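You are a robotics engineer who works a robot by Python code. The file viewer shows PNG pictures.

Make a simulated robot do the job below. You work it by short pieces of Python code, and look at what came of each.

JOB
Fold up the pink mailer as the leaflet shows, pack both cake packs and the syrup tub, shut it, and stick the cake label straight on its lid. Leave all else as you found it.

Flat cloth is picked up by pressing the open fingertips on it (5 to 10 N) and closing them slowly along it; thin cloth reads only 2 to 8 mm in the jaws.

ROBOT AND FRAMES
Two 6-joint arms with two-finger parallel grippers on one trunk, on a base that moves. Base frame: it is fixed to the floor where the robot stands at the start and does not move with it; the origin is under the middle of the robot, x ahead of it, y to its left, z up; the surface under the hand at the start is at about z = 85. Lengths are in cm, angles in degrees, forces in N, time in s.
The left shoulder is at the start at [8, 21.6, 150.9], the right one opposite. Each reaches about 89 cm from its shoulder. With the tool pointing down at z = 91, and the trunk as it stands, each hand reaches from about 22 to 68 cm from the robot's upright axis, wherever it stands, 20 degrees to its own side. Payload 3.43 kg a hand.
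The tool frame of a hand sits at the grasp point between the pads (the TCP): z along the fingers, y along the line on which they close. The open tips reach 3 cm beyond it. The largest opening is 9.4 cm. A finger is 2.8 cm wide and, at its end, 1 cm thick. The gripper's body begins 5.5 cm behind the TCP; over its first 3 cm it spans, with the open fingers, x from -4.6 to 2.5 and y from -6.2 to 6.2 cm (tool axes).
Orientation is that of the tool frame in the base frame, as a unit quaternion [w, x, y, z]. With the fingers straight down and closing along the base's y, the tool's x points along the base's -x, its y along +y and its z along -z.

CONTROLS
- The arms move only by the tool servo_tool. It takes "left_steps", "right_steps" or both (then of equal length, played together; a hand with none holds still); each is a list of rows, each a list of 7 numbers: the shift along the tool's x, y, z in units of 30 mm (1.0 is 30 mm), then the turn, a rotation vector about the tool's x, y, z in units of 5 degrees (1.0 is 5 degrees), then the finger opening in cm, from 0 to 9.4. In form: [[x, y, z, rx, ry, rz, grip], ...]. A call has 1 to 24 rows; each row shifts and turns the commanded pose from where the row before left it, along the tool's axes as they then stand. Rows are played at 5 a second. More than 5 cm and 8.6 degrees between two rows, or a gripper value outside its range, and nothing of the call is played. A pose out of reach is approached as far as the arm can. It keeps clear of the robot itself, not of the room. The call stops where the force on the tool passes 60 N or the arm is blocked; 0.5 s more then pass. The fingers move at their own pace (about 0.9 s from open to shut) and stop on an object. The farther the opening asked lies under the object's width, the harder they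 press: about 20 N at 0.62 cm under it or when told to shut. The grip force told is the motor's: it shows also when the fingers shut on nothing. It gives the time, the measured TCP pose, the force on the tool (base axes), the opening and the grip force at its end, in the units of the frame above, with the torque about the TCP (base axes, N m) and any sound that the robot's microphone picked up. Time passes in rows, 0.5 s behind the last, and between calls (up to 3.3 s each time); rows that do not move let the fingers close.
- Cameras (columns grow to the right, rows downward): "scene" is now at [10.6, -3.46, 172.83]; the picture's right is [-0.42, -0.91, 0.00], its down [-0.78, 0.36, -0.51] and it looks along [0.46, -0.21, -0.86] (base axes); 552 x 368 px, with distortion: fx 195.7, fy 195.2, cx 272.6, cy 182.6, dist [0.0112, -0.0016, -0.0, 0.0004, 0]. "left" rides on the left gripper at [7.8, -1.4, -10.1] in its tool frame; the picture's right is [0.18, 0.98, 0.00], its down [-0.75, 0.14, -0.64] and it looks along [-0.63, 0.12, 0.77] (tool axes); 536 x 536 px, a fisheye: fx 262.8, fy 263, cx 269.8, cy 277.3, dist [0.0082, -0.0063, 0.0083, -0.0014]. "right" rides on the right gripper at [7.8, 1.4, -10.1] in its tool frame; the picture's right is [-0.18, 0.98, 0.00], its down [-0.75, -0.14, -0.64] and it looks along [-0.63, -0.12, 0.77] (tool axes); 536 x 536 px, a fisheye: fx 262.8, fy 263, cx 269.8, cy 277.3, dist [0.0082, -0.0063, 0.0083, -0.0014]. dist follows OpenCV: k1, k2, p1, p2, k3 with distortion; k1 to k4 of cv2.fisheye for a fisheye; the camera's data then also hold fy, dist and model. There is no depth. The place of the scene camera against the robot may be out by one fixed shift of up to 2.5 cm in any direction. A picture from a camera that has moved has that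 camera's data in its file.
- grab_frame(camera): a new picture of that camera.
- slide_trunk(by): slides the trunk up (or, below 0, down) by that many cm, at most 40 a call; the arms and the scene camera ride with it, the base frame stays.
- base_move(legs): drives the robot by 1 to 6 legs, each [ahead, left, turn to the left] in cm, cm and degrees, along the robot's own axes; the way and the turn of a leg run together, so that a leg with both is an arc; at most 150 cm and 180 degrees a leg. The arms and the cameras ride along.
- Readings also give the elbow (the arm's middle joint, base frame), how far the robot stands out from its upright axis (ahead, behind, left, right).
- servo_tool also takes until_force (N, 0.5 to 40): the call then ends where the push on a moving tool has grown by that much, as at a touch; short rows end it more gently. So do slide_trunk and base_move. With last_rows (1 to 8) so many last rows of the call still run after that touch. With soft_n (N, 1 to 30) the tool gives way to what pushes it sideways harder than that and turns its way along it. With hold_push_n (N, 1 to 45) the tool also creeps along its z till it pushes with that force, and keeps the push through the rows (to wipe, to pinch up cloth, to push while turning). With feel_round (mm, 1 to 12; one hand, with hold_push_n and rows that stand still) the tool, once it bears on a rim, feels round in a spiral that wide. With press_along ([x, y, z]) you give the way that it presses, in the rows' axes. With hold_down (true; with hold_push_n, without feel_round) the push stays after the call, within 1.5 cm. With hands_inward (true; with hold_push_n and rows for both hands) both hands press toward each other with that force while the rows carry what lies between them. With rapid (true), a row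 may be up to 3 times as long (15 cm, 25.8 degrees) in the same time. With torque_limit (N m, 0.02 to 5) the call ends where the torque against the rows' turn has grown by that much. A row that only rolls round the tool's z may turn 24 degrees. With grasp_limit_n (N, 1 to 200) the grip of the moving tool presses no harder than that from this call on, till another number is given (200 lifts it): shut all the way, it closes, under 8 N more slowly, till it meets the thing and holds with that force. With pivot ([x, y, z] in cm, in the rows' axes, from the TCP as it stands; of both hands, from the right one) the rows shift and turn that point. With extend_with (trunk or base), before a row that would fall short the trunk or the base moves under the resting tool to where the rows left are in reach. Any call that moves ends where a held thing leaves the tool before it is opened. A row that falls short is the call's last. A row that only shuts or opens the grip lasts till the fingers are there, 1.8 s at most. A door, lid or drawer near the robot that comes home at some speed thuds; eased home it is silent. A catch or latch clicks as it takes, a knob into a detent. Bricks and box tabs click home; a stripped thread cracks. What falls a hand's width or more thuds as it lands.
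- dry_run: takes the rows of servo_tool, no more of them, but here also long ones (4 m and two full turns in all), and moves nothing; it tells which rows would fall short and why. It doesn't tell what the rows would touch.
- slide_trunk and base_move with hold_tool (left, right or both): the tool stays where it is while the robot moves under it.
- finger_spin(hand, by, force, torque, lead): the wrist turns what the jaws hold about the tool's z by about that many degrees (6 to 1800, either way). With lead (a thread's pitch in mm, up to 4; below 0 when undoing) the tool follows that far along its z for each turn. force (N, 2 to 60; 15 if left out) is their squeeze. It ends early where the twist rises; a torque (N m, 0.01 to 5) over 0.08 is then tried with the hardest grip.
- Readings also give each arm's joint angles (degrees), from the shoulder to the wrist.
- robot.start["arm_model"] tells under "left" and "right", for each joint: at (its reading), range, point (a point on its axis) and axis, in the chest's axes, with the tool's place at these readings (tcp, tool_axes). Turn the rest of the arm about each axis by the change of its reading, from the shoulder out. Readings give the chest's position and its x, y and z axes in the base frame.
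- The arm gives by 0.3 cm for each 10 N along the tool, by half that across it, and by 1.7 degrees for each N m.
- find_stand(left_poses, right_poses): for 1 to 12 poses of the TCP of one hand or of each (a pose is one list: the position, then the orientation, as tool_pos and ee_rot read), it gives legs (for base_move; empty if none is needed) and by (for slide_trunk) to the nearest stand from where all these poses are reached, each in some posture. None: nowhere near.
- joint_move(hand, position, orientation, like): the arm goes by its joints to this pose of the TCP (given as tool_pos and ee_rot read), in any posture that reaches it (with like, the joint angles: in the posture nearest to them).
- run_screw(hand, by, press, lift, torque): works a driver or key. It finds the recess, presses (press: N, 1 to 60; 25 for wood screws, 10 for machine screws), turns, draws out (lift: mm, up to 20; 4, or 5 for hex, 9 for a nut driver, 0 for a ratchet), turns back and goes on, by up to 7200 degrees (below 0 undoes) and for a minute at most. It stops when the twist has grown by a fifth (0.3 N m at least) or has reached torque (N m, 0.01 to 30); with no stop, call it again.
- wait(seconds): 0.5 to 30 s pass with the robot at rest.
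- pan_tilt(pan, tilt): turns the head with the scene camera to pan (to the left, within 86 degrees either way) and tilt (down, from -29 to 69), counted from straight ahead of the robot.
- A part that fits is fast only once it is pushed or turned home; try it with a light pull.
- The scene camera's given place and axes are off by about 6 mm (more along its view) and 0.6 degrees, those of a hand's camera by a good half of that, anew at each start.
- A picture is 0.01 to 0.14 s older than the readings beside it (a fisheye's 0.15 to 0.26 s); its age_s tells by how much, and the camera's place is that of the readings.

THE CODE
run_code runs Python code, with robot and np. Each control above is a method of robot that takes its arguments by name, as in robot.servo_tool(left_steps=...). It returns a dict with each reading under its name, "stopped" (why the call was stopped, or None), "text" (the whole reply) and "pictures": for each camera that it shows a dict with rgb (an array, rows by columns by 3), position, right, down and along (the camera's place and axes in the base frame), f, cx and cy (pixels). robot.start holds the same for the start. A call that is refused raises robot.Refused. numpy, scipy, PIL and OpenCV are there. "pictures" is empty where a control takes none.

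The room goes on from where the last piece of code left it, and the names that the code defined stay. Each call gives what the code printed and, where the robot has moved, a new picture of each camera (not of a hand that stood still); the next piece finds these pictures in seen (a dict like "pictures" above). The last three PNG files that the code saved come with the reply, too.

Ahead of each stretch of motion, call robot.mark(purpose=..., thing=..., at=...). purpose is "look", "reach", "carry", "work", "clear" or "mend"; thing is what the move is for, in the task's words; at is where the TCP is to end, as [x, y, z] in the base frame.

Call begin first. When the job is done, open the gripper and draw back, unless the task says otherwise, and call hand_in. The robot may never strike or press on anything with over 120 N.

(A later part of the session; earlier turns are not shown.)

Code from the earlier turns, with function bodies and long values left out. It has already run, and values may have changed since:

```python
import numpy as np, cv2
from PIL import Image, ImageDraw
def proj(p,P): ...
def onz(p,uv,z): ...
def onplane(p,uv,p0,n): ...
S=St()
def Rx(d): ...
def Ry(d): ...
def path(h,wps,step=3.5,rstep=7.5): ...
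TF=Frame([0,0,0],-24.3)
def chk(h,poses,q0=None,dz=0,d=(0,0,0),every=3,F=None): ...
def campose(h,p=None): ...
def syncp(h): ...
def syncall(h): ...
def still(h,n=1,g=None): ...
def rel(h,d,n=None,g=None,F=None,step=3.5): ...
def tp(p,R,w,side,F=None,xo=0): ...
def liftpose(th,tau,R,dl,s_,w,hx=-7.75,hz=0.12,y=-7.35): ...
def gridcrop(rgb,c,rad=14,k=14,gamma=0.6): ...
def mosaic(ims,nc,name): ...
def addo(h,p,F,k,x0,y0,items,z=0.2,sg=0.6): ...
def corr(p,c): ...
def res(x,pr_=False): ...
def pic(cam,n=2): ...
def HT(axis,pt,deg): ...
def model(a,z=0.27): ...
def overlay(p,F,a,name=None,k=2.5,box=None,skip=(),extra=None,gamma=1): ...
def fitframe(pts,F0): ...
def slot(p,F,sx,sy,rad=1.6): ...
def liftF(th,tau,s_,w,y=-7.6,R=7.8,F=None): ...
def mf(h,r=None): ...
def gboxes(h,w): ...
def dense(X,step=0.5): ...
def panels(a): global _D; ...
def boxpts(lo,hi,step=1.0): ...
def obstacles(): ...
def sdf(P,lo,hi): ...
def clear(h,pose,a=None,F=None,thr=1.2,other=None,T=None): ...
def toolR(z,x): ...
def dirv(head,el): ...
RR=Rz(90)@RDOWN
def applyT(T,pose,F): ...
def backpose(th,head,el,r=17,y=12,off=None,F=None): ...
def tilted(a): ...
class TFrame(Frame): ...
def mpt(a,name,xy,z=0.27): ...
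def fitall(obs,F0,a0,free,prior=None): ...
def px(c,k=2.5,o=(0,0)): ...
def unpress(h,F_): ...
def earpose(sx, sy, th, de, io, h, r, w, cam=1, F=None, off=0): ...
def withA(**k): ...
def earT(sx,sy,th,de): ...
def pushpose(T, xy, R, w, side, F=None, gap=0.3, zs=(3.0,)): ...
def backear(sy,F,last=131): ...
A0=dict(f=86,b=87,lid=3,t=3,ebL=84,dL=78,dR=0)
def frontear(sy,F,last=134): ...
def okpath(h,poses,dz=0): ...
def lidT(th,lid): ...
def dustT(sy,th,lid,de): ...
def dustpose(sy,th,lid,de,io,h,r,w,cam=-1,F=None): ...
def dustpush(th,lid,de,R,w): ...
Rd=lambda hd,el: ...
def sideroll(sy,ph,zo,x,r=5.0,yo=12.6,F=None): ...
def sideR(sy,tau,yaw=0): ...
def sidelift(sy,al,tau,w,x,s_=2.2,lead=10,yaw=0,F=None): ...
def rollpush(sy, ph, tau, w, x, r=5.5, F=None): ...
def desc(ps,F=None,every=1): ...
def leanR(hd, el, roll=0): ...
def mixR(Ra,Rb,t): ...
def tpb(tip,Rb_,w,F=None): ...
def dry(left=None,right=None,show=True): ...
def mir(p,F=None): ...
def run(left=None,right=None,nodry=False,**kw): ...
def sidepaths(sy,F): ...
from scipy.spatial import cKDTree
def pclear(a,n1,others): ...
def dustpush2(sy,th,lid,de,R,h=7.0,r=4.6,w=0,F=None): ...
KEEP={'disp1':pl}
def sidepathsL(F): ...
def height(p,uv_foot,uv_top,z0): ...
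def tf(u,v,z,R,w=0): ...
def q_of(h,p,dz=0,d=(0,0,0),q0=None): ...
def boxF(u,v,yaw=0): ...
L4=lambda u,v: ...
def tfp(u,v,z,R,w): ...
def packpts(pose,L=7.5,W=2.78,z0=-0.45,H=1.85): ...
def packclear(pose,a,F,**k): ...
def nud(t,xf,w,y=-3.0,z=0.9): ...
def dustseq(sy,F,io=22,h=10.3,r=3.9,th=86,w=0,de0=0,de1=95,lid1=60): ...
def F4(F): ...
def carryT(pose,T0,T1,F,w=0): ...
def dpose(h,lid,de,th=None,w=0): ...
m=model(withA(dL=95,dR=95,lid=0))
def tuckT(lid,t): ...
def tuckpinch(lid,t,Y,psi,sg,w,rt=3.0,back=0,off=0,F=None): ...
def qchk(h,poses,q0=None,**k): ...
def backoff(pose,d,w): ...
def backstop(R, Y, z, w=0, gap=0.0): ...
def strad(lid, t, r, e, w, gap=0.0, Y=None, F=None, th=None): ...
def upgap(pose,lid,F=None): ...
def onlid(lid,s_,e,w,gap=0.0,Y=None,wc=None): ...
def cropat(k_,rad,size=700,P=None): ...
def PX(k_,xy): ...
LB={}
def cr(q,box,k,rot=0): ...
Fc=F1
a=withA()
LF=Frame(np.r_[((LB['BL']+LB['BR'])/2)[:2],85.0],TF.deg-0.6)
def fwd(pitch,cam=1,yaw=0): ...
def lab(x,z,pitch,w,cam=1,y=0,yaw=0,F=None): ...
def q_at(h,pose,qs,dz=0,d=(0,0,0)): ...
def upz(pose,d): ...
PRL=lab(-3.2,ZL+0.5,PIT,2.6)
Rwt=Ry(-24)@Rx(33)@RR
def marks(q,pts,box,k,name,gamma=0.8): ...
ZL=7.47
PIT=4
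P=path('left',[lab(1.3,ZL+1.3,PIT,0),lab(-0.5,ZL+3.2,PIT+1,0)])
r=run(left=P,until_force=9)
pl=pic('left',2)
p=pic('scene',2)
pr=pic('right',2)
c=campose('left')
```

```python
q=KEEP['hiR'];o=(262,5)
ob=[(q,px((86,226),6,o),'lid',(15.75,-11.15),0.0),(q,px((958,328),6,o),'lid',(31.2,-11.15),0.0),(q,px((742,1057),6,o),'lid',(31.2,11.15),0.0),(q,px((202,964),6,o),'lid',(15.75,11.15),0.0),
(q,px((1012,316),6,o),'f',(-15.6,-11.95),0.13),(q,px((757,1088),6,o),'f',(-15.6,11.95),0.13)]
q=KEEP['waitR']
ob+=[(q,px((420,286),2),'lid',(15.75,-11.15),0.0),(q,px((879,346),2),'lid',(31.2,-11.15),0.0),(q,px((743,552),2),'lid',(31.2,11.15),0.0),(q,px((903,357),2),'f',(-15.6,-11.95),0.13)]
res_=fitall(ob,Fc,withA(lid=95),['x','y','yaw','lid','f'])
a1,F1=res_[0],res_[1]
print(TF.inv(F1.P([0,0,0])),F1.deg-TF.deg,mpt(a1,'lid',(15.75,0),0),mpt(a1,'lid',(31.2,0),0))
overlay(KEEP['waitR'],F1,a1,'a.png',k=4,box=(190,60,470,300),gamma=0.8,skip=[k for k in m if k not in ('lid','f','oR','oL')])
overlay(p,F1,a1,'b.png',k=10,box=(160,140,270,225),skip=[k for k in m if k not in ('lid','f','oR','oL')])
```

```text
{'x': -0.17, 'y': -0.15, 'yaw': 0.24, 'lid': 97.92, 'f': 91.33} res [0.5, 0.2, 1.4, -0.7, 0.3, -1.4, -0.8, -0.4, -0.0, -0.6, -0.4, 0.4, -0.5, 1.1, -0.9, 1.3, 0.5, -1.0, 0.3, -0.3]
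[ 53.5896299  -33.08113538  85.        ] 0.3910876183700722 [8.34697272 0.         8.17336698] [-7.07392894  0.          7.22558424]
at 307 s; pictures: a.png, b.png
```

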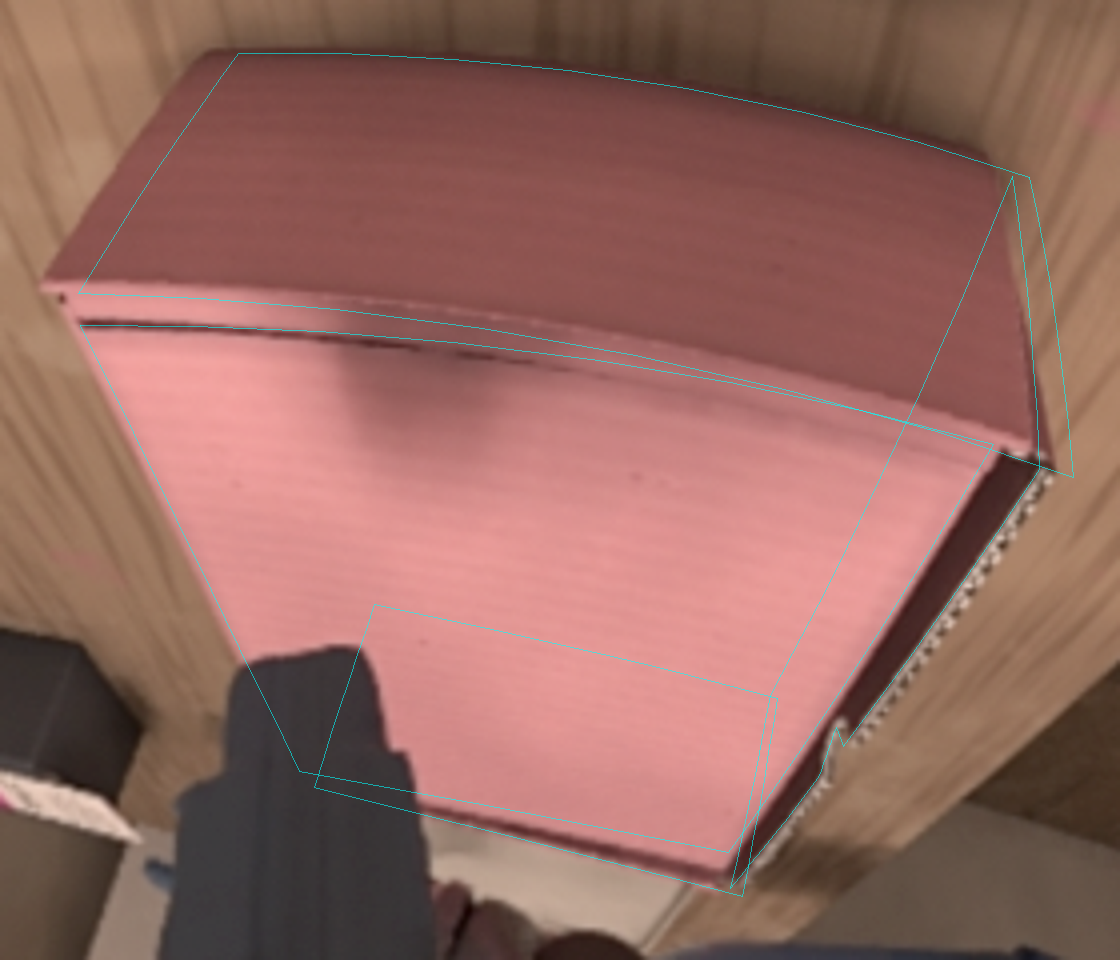

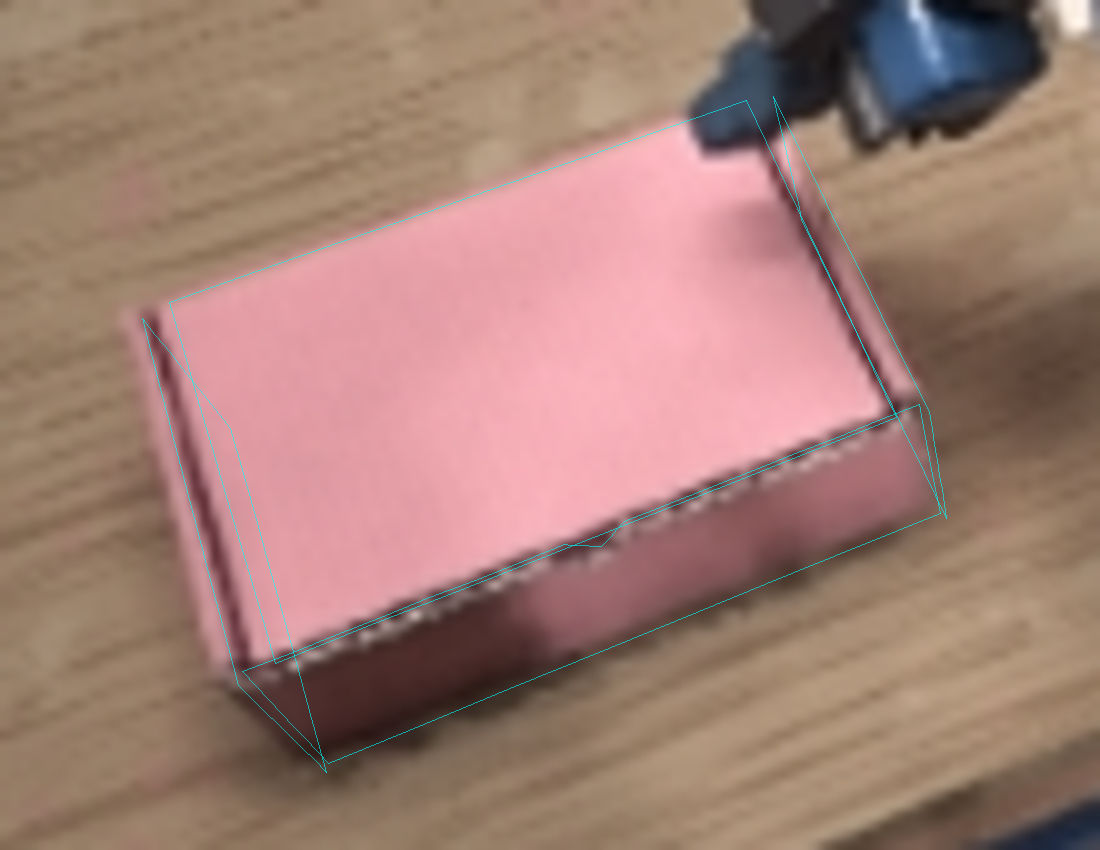

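```python
Fc=F1;S.F=Fc;A0['lid']=94.6;A0['f']=89;a=withA()
PT=10.5
def onbox(x,y,z,pitch=PT,yaw=0.4,w=0): return lab(x,z,pitch,w,1,y=y,yaw=yaw,F=Fc)
W_=[lab(-9,12.8,11,0,y=-2),lab(-19.5,13.6,13,0,y=-8.5),onbox(-3.2,8,13.2,12.5),onbox(-3.0,0.5,12.2,11),onbox(-3.0,-2.1,11.5)]
P=path('left',W_);print(len(P))
chk('left',P,every=3,F=TF)
for i,p_ in enumerate(P):
    c=[x for x in clear('left',p_,a,Fc,2.0) if not x.startswith('packs')]
    if c: print(i,c)
print(dry(P,None,show=False)[:500])
```

```text
15
0 [   9.    7.   99.   23.  -25. -112.] e0.00 mg48 dq8 elb [ 18. -10.  94.] wr [49. -6. 99.] 
3 [   6.   -5.  119.   11.  -36. -100.] e0.00 mg28 dq5 elb [ 10. -12.  93.] wr [ 41.  -8. 103.] 
6 [ -4. -17. 132.  -5. -38. -85.] e0.00 mg15 dq6 elb [  3. -11.  94.] wr [ 33. -13. 104.] 
9 [-30. -20. 133. -42. -46. -50.] e0.00 mg14 dq11 elb [ 2. -7. 94.] wr [ 29. -22. 103.] 
12 [-47. -14. 126. -59. -58. -36.] e0.00 mg21 dq4 elb [ 6. -8. 94.] wr [ 27. -30. 102.] 
14 [-54.  -8. 118. -65. -62. -30.] e0.00 mg29 dq4 elb [  9. -11.  93.] wr [ 27. -36. 101.] 
7 ['f:body 1.4', 'efL:body 1.5', 'oL:body 1.2', 'rL:body 1.5', 'iL:body 1.6']
every row is in reach
at 307 s; pictures: scene
```

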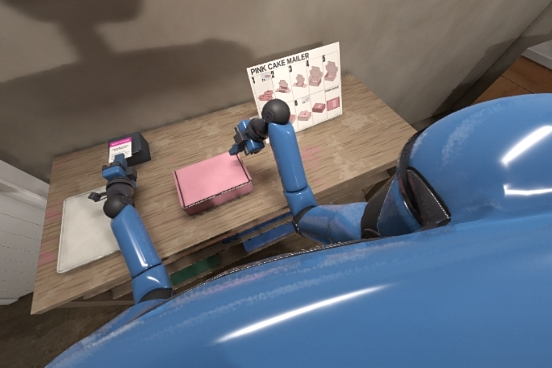

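```python
W_=[lab(-9,13,11,0,y=-1.8),lab(-20.3,14.3,13,0,y=-8.0),onbox(-3.3,8,13.6,12.5),onbox(-3.0,0.5,12.2,11),onbox(-3.0,-2.1,11.5)]
P=path('left',W_)
for i,p_ in enumerate(P):
    c=[x for x in clear('left',p_,a,Fc,2.0) if not x.startswith('packs')]
    if c: print(i,c)
robot.mark(purpose='carry',thing='cake label',at=[float(x) for x in P[-1][0]])
r=run(left=P,quiet=True)
print(r['text'][:330])
pl=pic('left',2);p=pic('scene',3);pr=pic('right',2)
def labpts(c=None,depth=1.95,yo=0.13,yaw=-0.4):
    c=c or campose('left');R=c[1];o_=c[0]+(3-depth)*R[:,2]+yo*R[:,0]
    ez=R[:,2]*np.cos(np.radians(yaw))+R[:,0]*np.sin(np.radians(yaw));ex=np.cross(R[:,1],ez)
    return {'BL':o_+3.8*ex,'BR':o_-3.8*ex,'TL':o_+3.8*ex+11.3*ez,'TR':o_-3.8*ex+11.3*ez}
LP=labpts();print({k:Fc.inv(v).round(2) for k,v in LP.items()})
marks(pr,LP,(190,60,470,330),4,'a.png');marks(p,LP,(160,140,270,225),10,'b.png');marks(pl,LP,(120,30,370,290),4,'c.png')
```

```text
time: 310.2
left_tool_pos: [28.7, -51.57, 97.12]
left_ee_rot: [0.533, 0.644, 0.424, 0.349]
left_ft_force: [0.2, -0.2, -0.7]
left_moment: [-0.01, -0.02, 0.01]
left_width: 0.01
left_gripper_force: 18.9
left_joint angles: [-53.7, -8.4, 0.0, 118.8, -65.0, -62.2, -30.1]
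left_elbow: [3.77, -12.93, 93.53]
right_tool_pos: [31.93, -62.86
{'BL': array([-5.17,  1.89, 11.96]), 'BR': array([-5.17, -5.71, 11.97]), 'TL': array([5.92, 1.88, 9.83]), 'TR': array([ 5.92, -5.72,  9.84])}
at 310 s; pictures: scene, left, a.png, b.png, c.png
```

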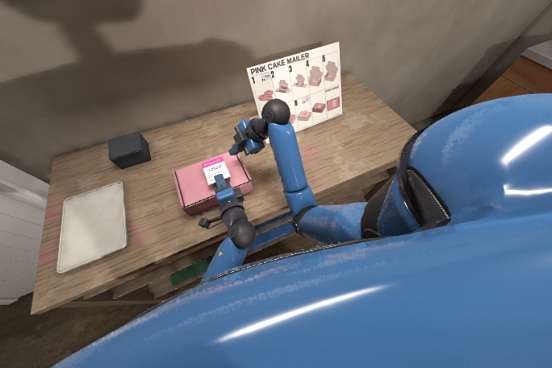

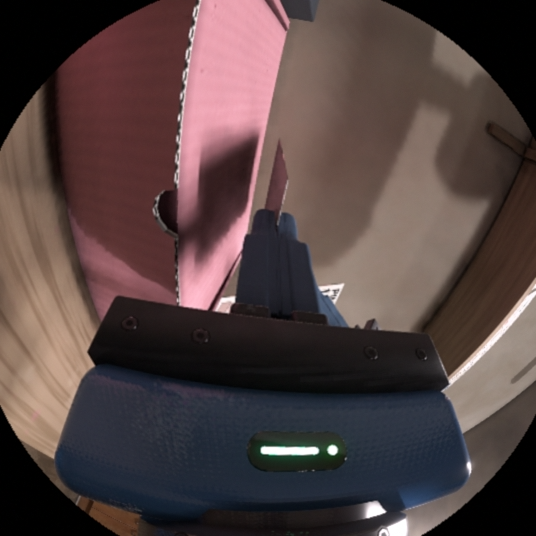

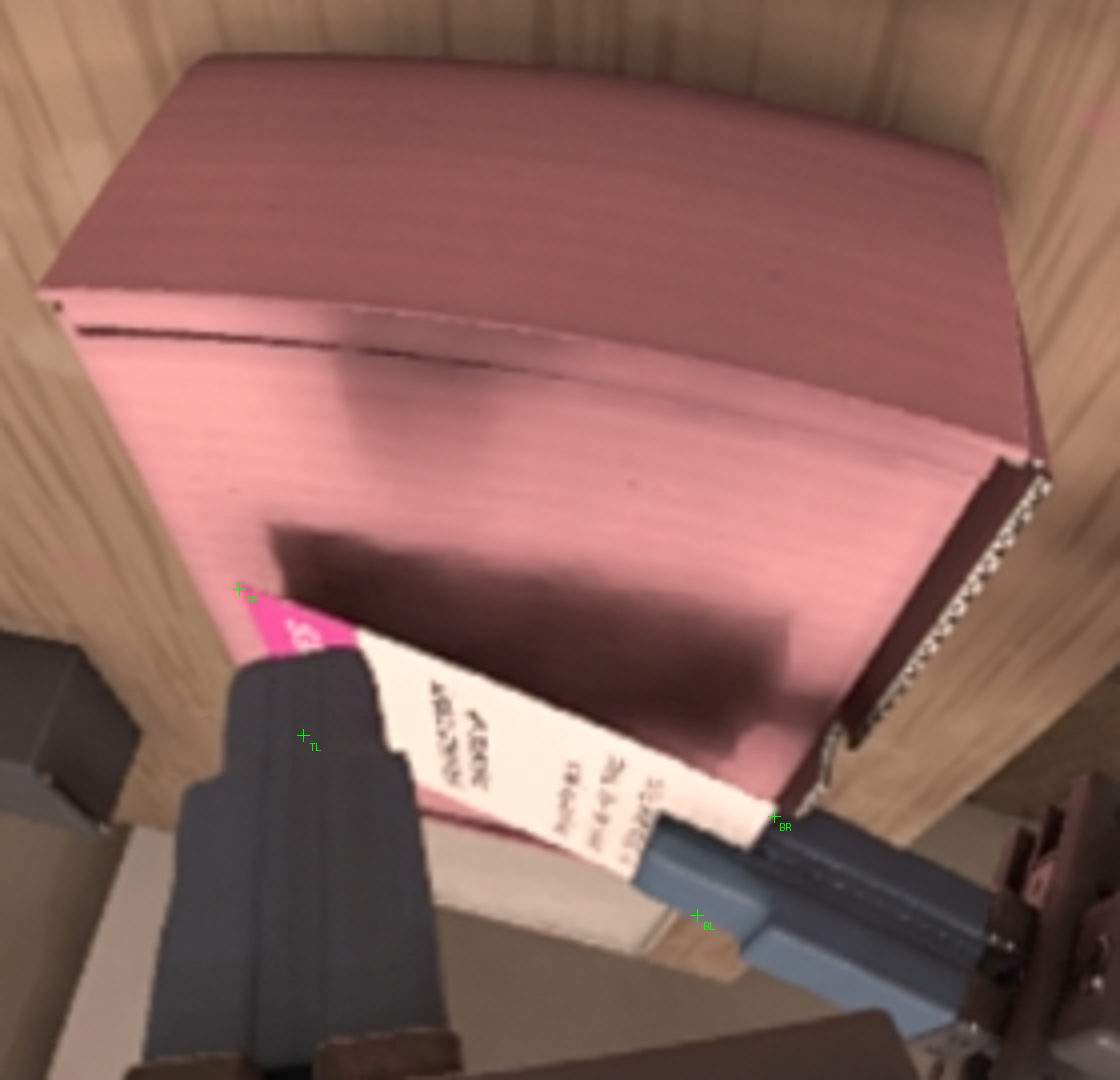

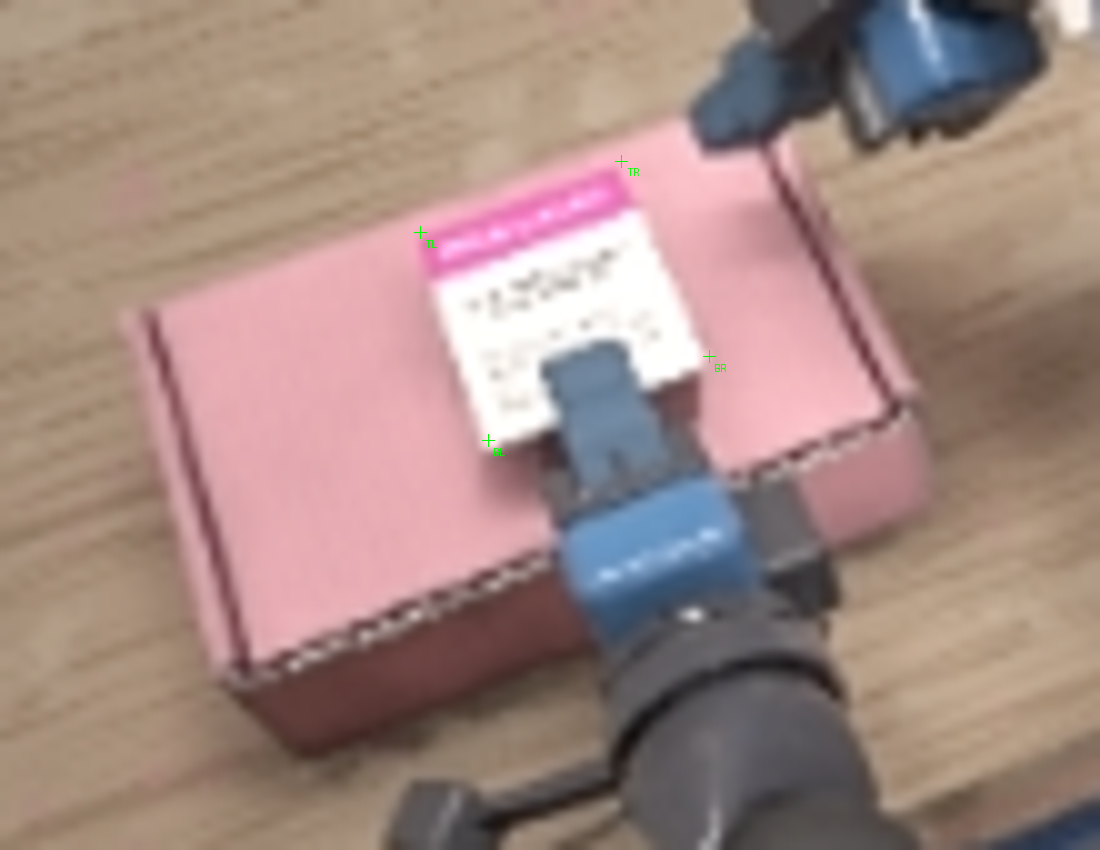

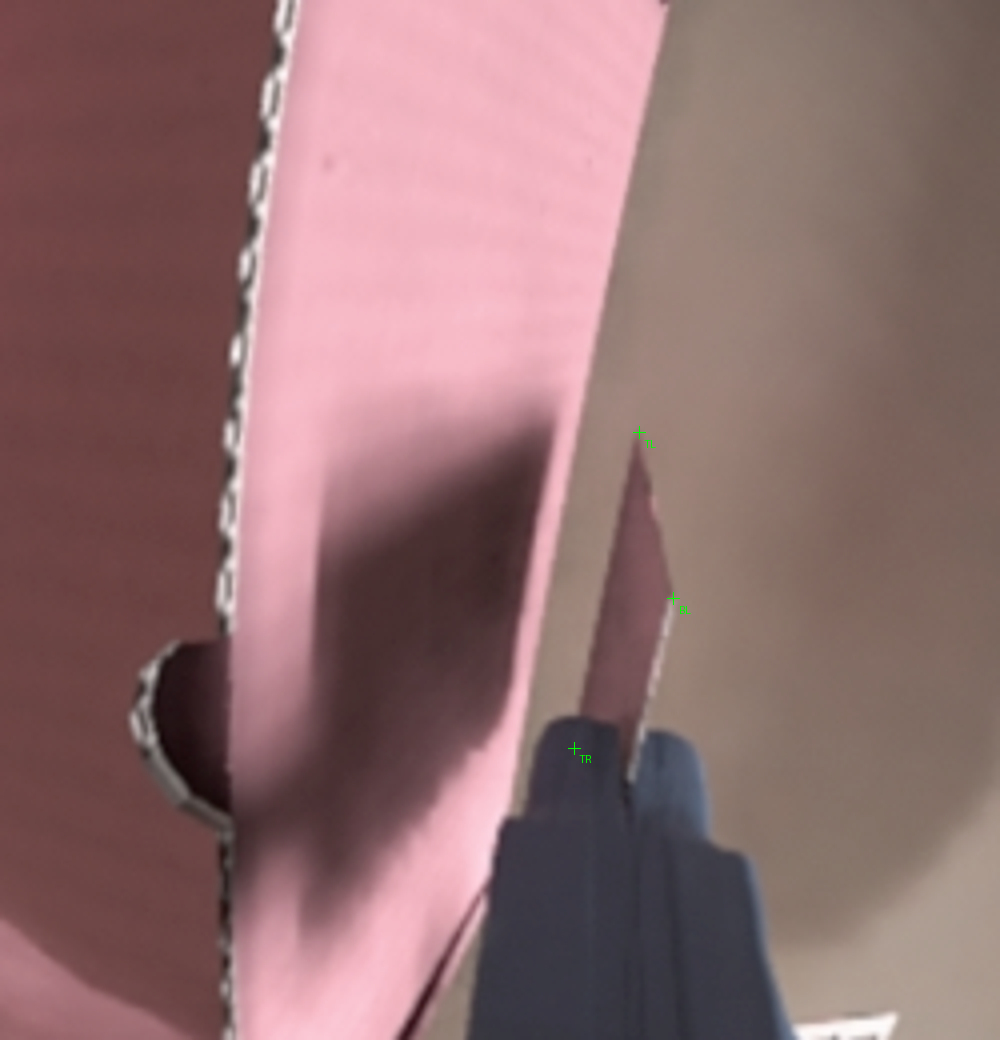

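```python
KEEP['ovS']=p;KEEP['ovL']=pl;KEEP['ovR']=pr
def bp(q,xy,k,o,z): return Fc.inv(onz(q,px(xy,k,o),85+z))
o=(160,140)
print('scene lid corners',[bp(p,xy,10,o,8.1).round(2) for xy in ((162,309),(254,668),(884,410))])
print('scene label',[bp(p,xy,10,o,z).round(2) for xy,z in (((416,240),9.83),((618,168),9.83),((489,450),11.96),((708,364),11.96))])
print('notch by left cam',[Fc.inv(onplane(pl,px(xy,4,(120,30)),Fc.P([-7.9,0,0]),Fc.R[:,0])).round(2) for xy in ((135,715),(226,612),(228,832),(292,5),(230,1035))])
# edge directions by sub-pixel edge search in a rectified top view
def rect(q,z0,slope=0,x0=0,res=20,ext=(-10,11,-14,14)):
    X,Y=np.meshgrid(np.arange(ext[1],ext[0],-1/res),np.arange(ext[3],ext[2],-1/res),indexing='ij')
    Pw=np.stack([X,Y,z0+slope*(X-x0)],-1).reshape(-1,3)@Fc.R.T+Fc.o
    uv=np.array(proj(q,Pw)).reshape(X.shape+(2,)).astype('float32')
    return cv2.remap(q['rgb'],uv[...,0],uv[...,1],cv2.INTER_CUBIC)
i1=rect(p,8.1,res=25);i2=rect(p,9.83,-0.192,5.92,res=25)
def grid(im,res=25,ext=(-10,11,-14,14),xs=(),ys=()):
    im=im.copy()
    for x in xs: im[int((ext[1]-x)*res),::3]=(0,255,0)
    for y in ys: im[::3,int((ext[3]-y)*res)]=(0,255,0)
    return im
Image.fromarray(np.hstack([grid(i1,xs=(8.35,-7.1),ys=(11.3,-11.3)),grid(i2,xs=(5.92,-5.17),ys=(1.89,-5.71))])).save('a.png')
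```

```text
scene lid corners [array([ 8.05, 11.41,  8.1 ]), array([-7.62, 11.55,  8.1 ]), array([ -7.26, -10.71,   8.1 ])]
scene label [array([5.66, 2.1 , 9.83]), array([ 5.7 , -5.5 ,  9.83]), array([-5.52,  1.96, 11.96]), array([-5.42, -5.57, 11.96])]
notch by left cam [array([-7.9 ,  0.44,  7.02]), array([-7.9 ,  1.74,  8.08]), array([-7.9 , -0.7 ,  8.12]), array([-7.9 ,  7.27,  8.12]), array([-7.9 , -3.64,  8.05])]
at 310 s; pictures: a.png
```

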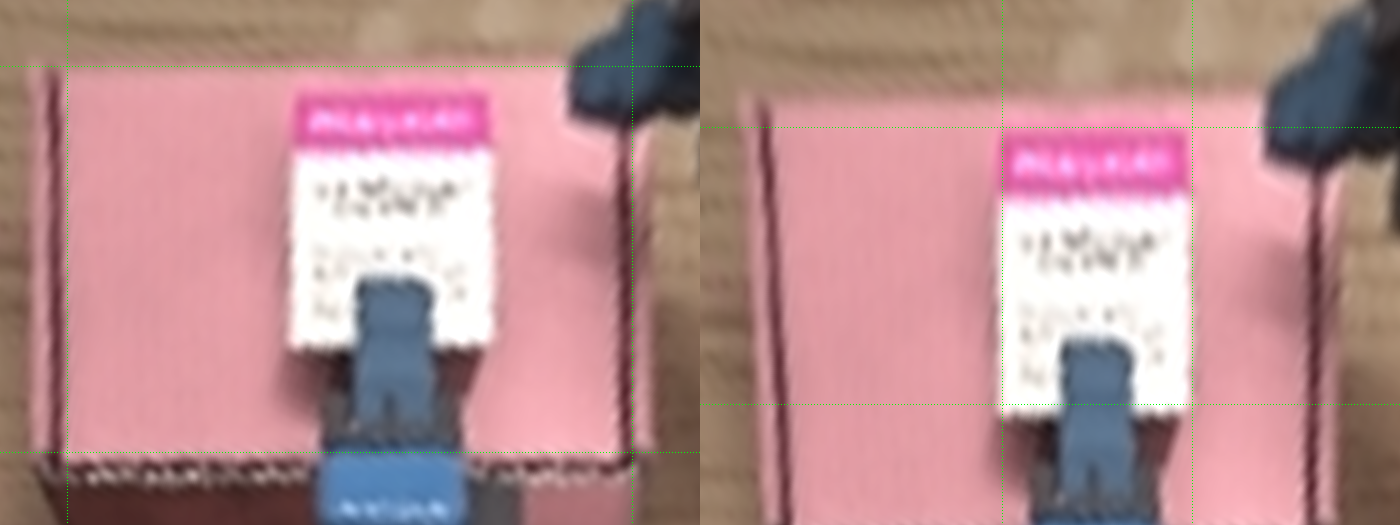

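```python
def gpts(h,pose):
    out=[]
    for k,(lo,hi) in gboxes(h,pose[2]).items():
        g=np.stack(np.meshgrid(*[np.linspace(lo[i],hi[i],max(2,int((hi[i]-lo[i])/0.7)+1)) for i in range(3)]),-1).reshape(-1,3);out.append(g)
    return np.vstack(out)@pose[1].T+pose[0]
def hh(pl_,pr_): return cKDTree(gpts('left',pl_)).query(gpts('right',pr_))[0].min().round(1)
def dab(x,y,z,R,w=0):
    C=np.array([[i,j,3.0] for i in (-1.4,1.4) for j in (-1-w/2,1+w/2)])@R.T
    wt=np.exp(-(C[:,2]-C[:,2].min())/0.15);c=(C*wt[:,None]).sum(0)/wt.sum();c[2]=C[:,2].min()
    return Fc.pose(np.array([x,y,z])-c,R)+(w,)
Rpr=Ry(-10)@Rx(35)@RR
LDN=onbox(-2.75,-1.95,9.9,PT+0.3,yaw=0.6)
HOLD=dab(4.1,-1.8,9.0,Rpr)
print('hand-hand',hh(LDN,HOLD),clear('right',HOLD,a,Fc,2.5),clear('left',LDN,a,Fc,1.5))
PL_=path('left',[onbox(-2.8,-1.97,10.5,PT+0.2,yaw=0.6)+(2,),LDN+(2,)])
PR_=path('right',[dab(3.6,-3.6,12.2,mixR(Rwt,Rpr,0.6))+(3,),HOLD+(2,)])
chk('right',PR_,every=1,F=TF)
print([hh(PL_[min(i,len(PL_)-1)],PR_[i]) for i in range(len(PR_))],dry(PL_,PR_,show=False)[:300])
```

```text
hand-hand 5.0 ['lid:f+ 0.9'] ['f:f-u 1.2', 'lid:f- 0.8', 't:f-u 1.0']
0 [  -2.   19.  118.   35. -110.  -74.] e0.00 mg5 dq3 elb [ 25. -54.  97.] wr [ 50. -53. 117.] 
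1 [  -5.   21.  114.   34. -110.  -71.] e0.00 mg5 dq4 elb [ 26. -53.  97.] wr [ 51. -51. 117.] 
2 [  -8.   23.  110.   34. -109.  -69.] e0.00 mg6 dq4 elb [ 27. -52.  98.] wr [ 53. -49. 117.] 
3 [  -9.   23.  106.   34. -108.  -68.] e0.00 mg7 dq4 elb [ 27. -52.  98.] wr [ 54. -48. 115.] 
4 [ -10.   24.  102.   35. -107.  -68.] e0.00 mg8 dq4 elb [ 28. -52.  98.] wr [ 55. -47. 114.] 
[np.float64(4.2), np.float64(5.1), np.float64(6.1), np.float64(5.6), np.float64(5.0)] every row is in reach
at 310 s; pictures: scene
```

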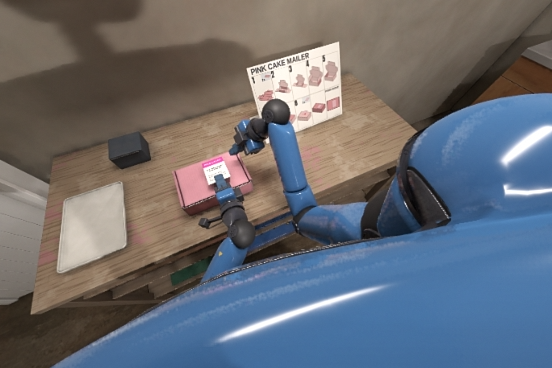

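```python
robot.mark(purpose='carry',thing='cake label (set it on the lid)',at=[float(x) for x in LDN[0]])
r=run(left=PL_,right=PR_,quiet=True)
print(r['text'][:560])
pl=pic('left',2);p=pic('scene',3);pr=pic('right',2)
LP=labpts();print({k:Fc.inv(v).round(2) for k,v in LP.items()})
c=campose('right');print('right low',(gpts('right',c+(0,))[:,2].min()-85).round(2))
marks(pr,LP,(130,40,470,330),3.3,'a.png');marks(pl,LP,(120,30,370,290),4,'c.png')
```

```text
time: 311.6
left_tool_pos: [29.0, -51.59, 95.48]
left_ee_rot: [0.53, 0.647, 0.424, 0.348]
left_ft_force: [0.0, -0.7, 1.0]
left_moment: [0.02, -0.02, 0.01]
left_width: 0.01
left_gripper_force: 19.3
left_joint angles: [-53.1, -8.6, 0.0, 116.4, -65.5, -60.7, -28.0]
left_elbow: [3.9, -13.31, 93.49]
right_tool_pos: [38.29, -56.02, 97.45]
right_ee_rot: [0.298, -0.54, 0.781, 0.097]
right_ft_force: [0.0, -0.5, 0.1]
right_moment: [0.01, 0.0, 0.04]
right_width: 0.01
right_gripper_force: 16.1
right_joint angles: [-9.7, 24.2, 0.0, 102.0, 35.0, -107.0, -67.7]
right_e
{'BL': array([-4.8 ,  1.98, 10.39]), 'BR': array([-4.8 , -5.62, 10.37]), 'TL': array([6.29, 1.97, 8.19]), 'TR': array([ 6.28, -5.63,  8.16])}
right low 8.95
at 312 s; pictures: scene, right, left, a.png, c.png
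```

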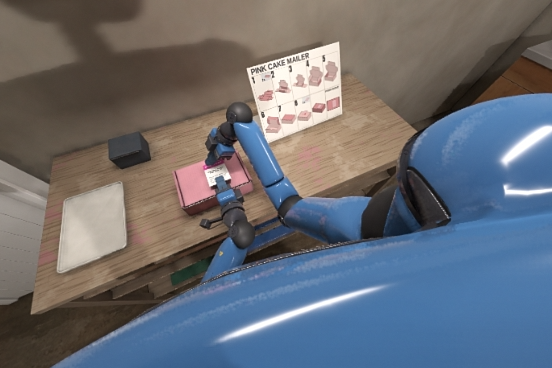

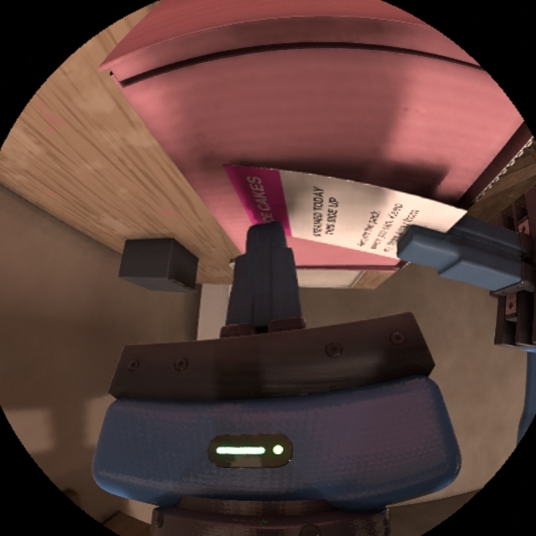

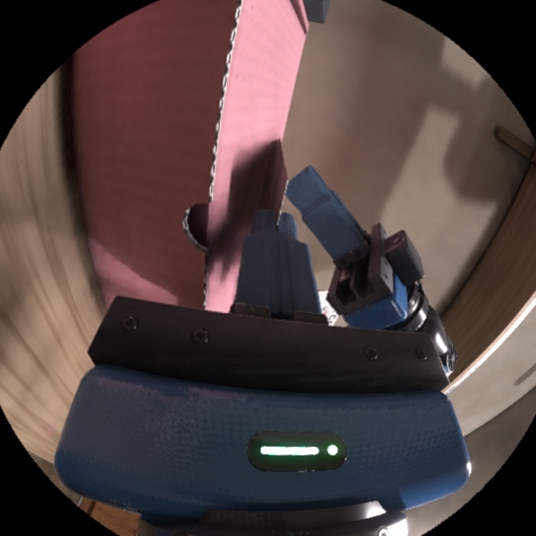

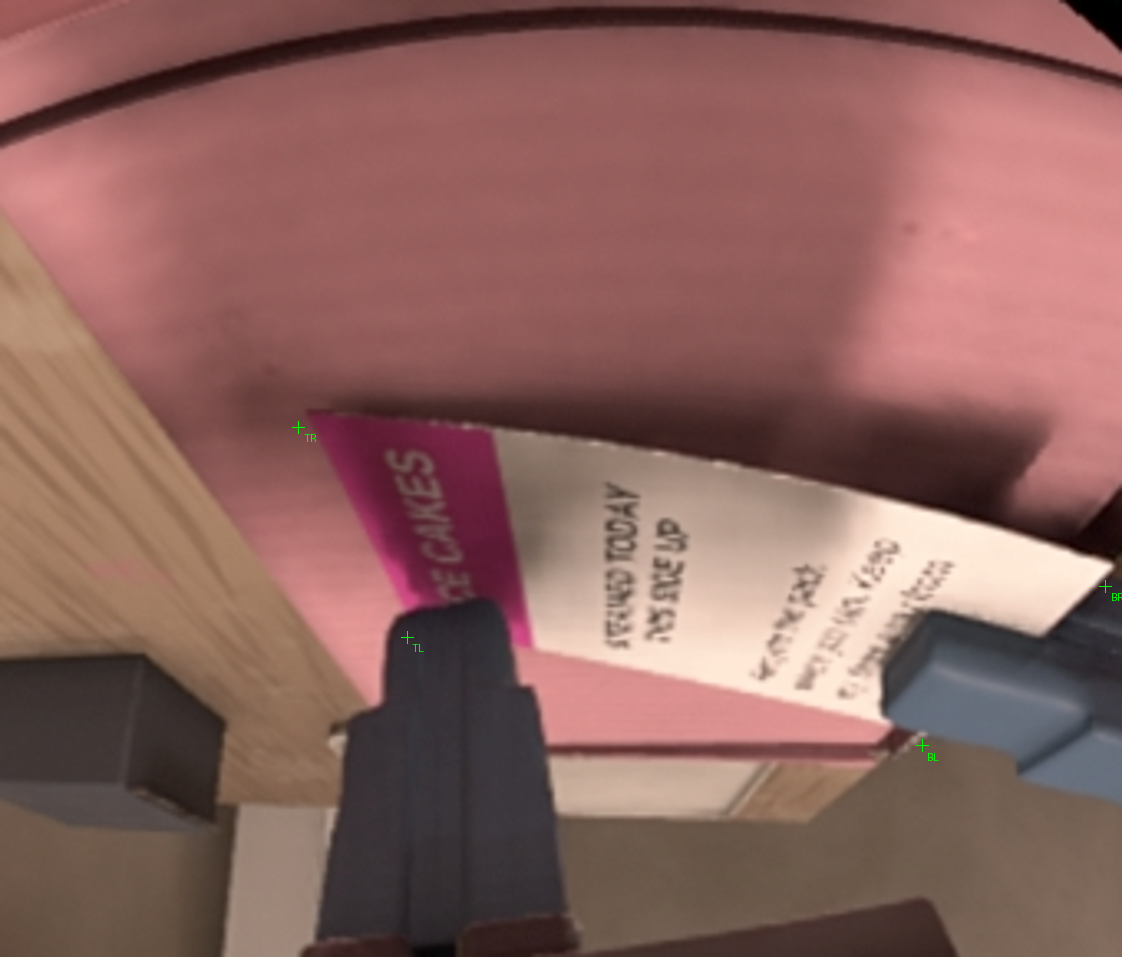

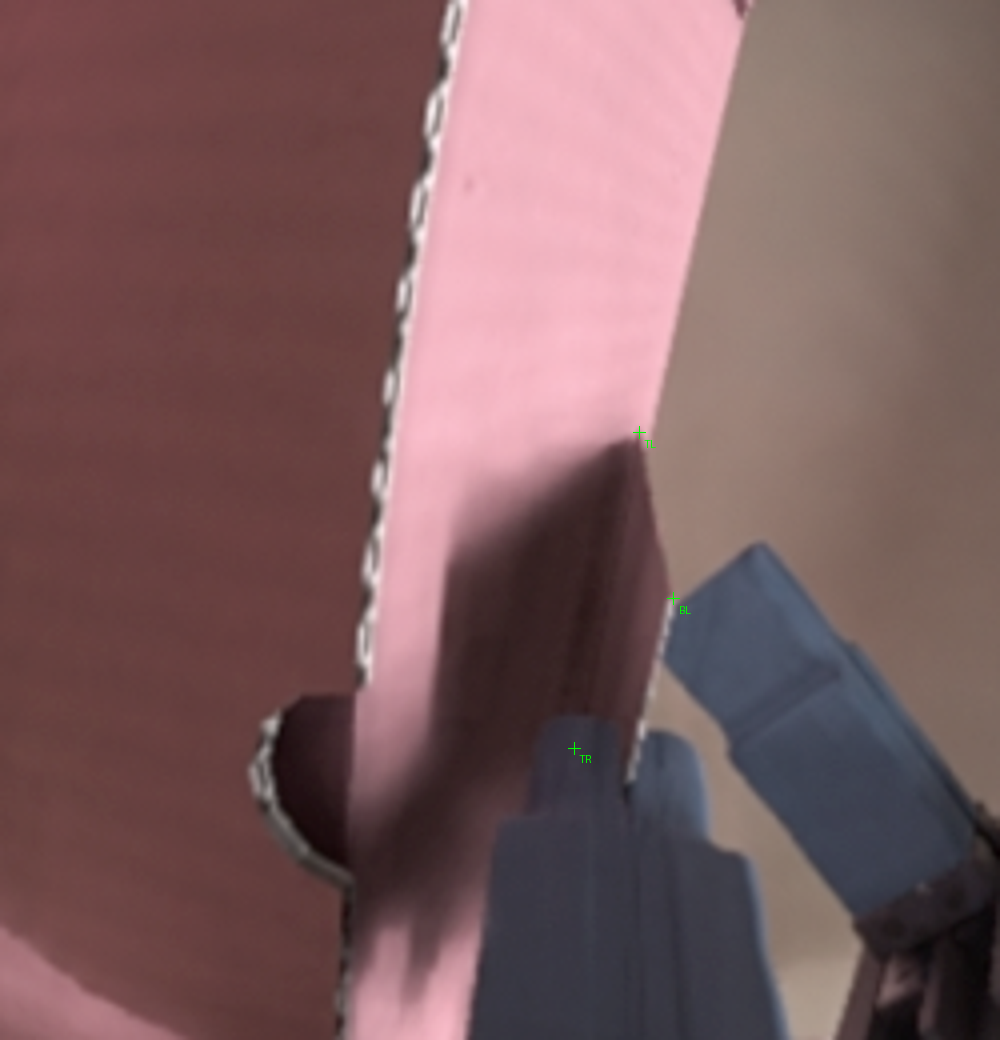

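```python
dn=(S.cmd['right'][1].T@np.array([0,0,-1.0]));print(dn.round(3))
robot.mark(purpose='work',thing='cake label (hold its far end on the lid)',at=[float(x) for x in HOLD[0]+np.array([0,0,-0.5])])
r=run(right=still('right',4,0),hold_push_n=3.5,hold_down=True,press_along=[float(x) for x in dn])
print(r['text'][-500:])
pl=pic('left',2);pr=pic('right',2)
LP=labpts();print(mf('left'),mf('right'))
c=campose('right');print('right low',(gpts('right',c+(0,))[:,2].min()-85).round(2))
marks(pr,LP,(130,40,470,330),3.3,'a.png');marks(pl,LP,(190,100,340,260),6,'c.png')
```

```text
[0.565 0.174 0.807]
t 312.6 stopped: None
  right pos [ 4.38 -2.27 11.96] z [ 0.14  0.58 -0.8 ] y [-0.99 -0.   -0.17] F [-0.5  0.4 -1.3] M [0.02 0.01 0.01] w 0.01 gf 15.8 err [ 0.03  0.11 -0.42] 0.4 q [-9.7, 23.8, 0.0, 101.6, 34.8, -106.3, -68.3]
  > right joints allow a turn about the tool's z of: [240.0, -100.0]
 0.01]
right_width: 0.01
right_gripper_force: 15.8
right_joint angles: [-9.7, 23.8, 0.0, 101.6, 34.8, -106.3, -68.3]
right_elbow: [3.79, -58.75, 97.88]
right joints allow a turn about the tool's z of: [240.0, -100.0]
trunk travel left (down, up): [-62.9, 21.1]
robot x, y, heading: [-11.52, -31.28, -24.3]
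stands out: [60.4, 38.4, 34.5, 37.8]
chest position: [-11.93, -31.08, 129.7]
chest axes: [[0.9101, -0.4143, -0.0002], [0.4143, 0.9101, 0.0], [0.0001, -0.0001, 1.0]]
head pan, tilt: [-24.5, 59.3]
[-0.31  0.07  0.5 ] [-0.18  0.21 -0.05]
right low 8.48
at 313 s; pictures: scene, right, a.png, c.png
```

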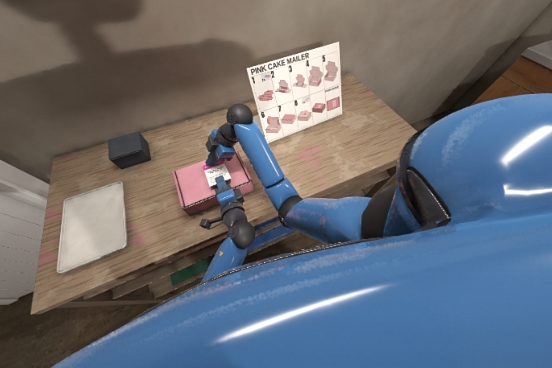

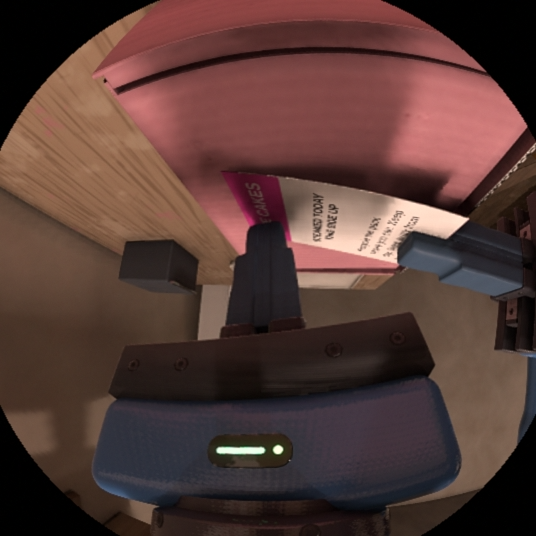

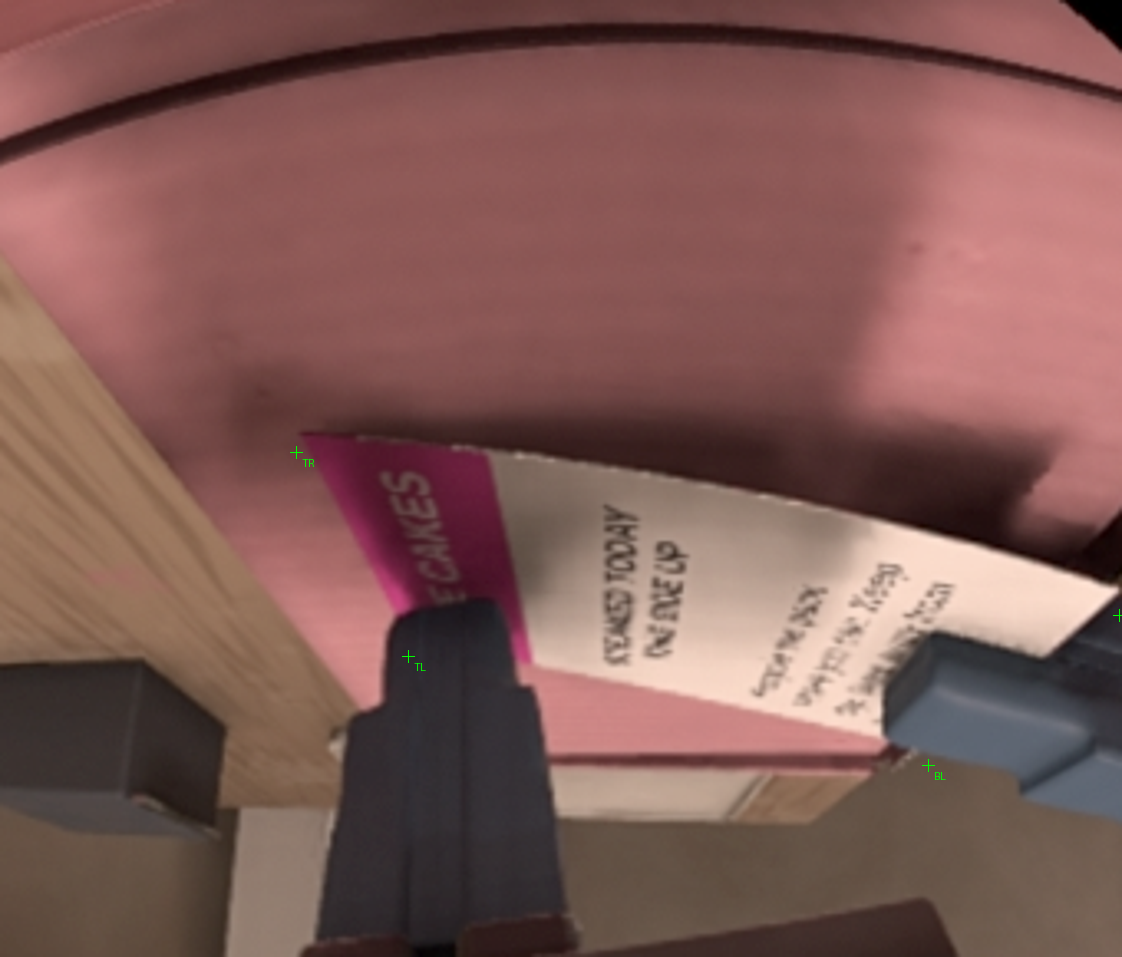

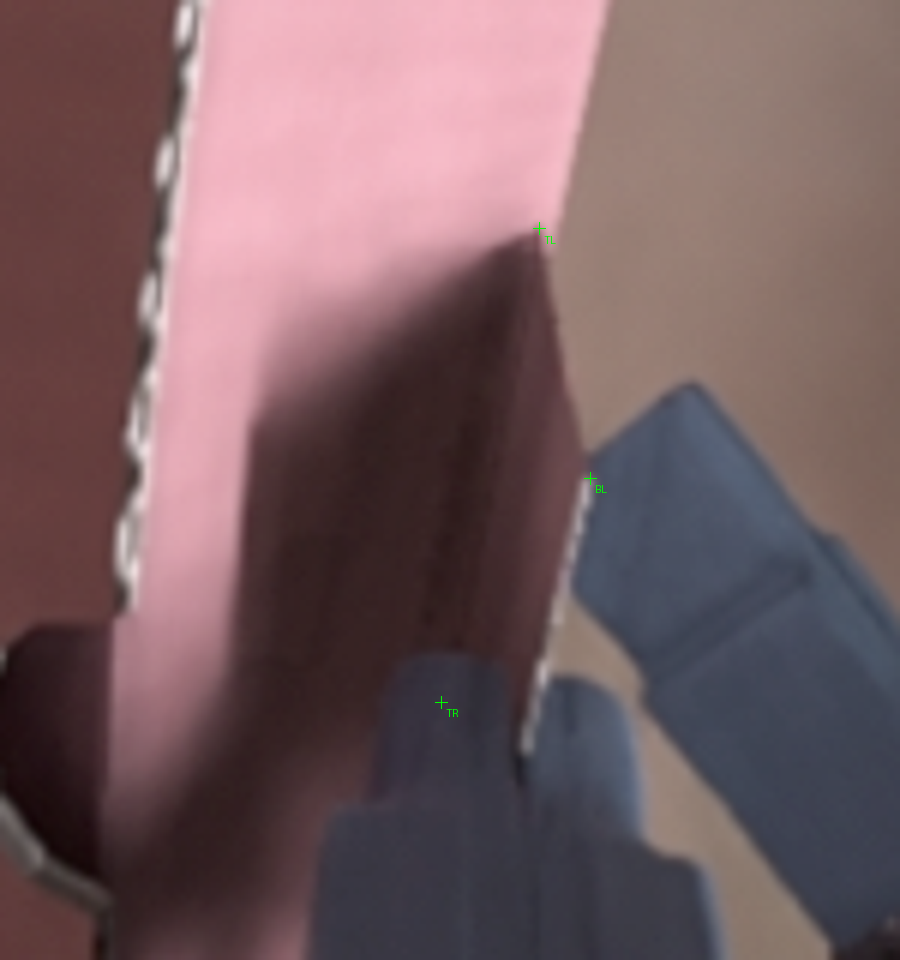

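```python
r=robot.wait(seconds=0.8);S.r=r
print(r['text'][:800])
c=campose('right');print('right low',(gpts('right',c+(0,))[:,2].min()-85).round(2))
```

```text
time: 313.4
left_tool_pos: [28.99, -51.59, 95.47]
left_ee_rot: [0.53, 0.647, 0.424, 0.348]
left_ft_force: [-0.1, -0.2, -0.1]
left_mean force: [-0.2, -0.15, 0.1]
left_moment: [-0.08, 0.0, 0.02]
left_width: 0.01
left_gripper_force: 18.9
left_joint angles: [-53.1, -8.6, 0.0, 116.4, -65.5, -60.8, -28.0]
left_elbow: [3.9, -13.31, 93.49]
right_tool_pos: [38.3, -56.07, 96.75]
right_ee_rot: [0.298, -0.541, 0.781, 0.096]
right_ft_force: [1.4, -0.8, 2.5]
right_mean force: [0.23, -0.2, 0.7]
right_still pressing with: 3.5
right_moment: [-0.02, -0.02, -0.01]
right_width: 0.01
right_gripper_force: 16.1
right_joint angles: [-9.7, 23.6, 0.0, 101.6, 34.7, -105.9, -68.4]
right_elbow: [3.7, -58.6, 97.72]
trunk travel left (down, up): [-62.9, 21.1]
robot x, y, heading: [-11.52, -31.28, -24.3]
stands out: [60.
right low 8.32
at 313 s; pictures: scene
```

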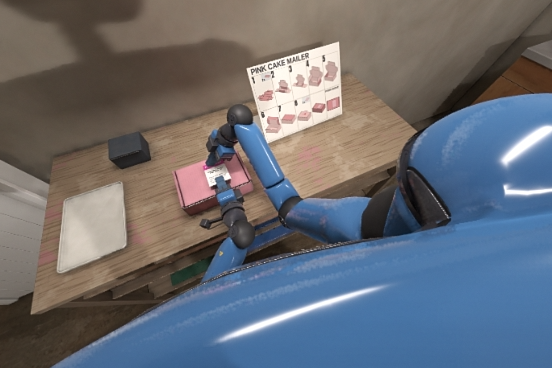

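```python
P=path('left',[onbox(-2.75,-1.95,9.9,PT+0.3,yaw=0.6,w=0.8)+(3,),onbox(-5.3,-1.95,9.85,PT+0.3,yaw=0.6,w=0.8)+(4,),onbox(-10.5,-1.0,11.0,PT+2,yaw=0.6,w=2.0)+(2,)])
print([clear('left',p_,a,Fc,0.45) for p_ in P[2::2]])
robot.mark(purpose='clear',thing='cake label (let its near end down)',at=[float(x) for x in P[-1][0]])
r=run(left=P,quiet=True)
print(r['text'][:700])
pl=pic('left',2);pr=pic('right',2);p=pic('scene',3)
c=campose('right');print('right low',(gpts('right',c+(0,))[:,2].min()-85).round(2))
LPf={'BL':Fc.P([-5.0,1.97,8.2]),'BR':Fc.P([-5.0,-5.63,8.2]),'TL':Fc.P([6.29,1.97,8.2]),'TR':Fc.P([6.29,-5.63,8.2])}
marks(pr,LPf,(130,40,500,330),3.1,'a.png');marks(pl,LPf,(150,60,380,290),4.5,'c.png');marks(p,LPf,(160,140,270,225),10,'b.png')
```

```text
[['lid:f- 0.4'], ['lid:f-u 0.4', 't:f-u 0.4'], ['lid:f- 0.3'], []]
Traceback (most recent call last):
  File "code209", line 4, in <module>
    r=run(left=P,quiet=True)
  File "code90", line 5, in run
    if 'every row is in reach' not in t: raise RuntimeError(t)
                                         ^^^^^^^^^^^^^^^^^^^^^
RuntimeError: left hand would fall short: row 9 (row 9: the arm would meet the robot's body; short by 2.0 cm and 1.0 degrees; no clear posture reaches the last pose from here; it does with the base -10.0 cm ahead and 0.0 to the left; it does with the tool turned by [6.0, 14.0, 0.0] degrees about the base axes; with extend_with the robot looks for a place from which the rows are in reach)
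at 313 s; pictures: scene
```

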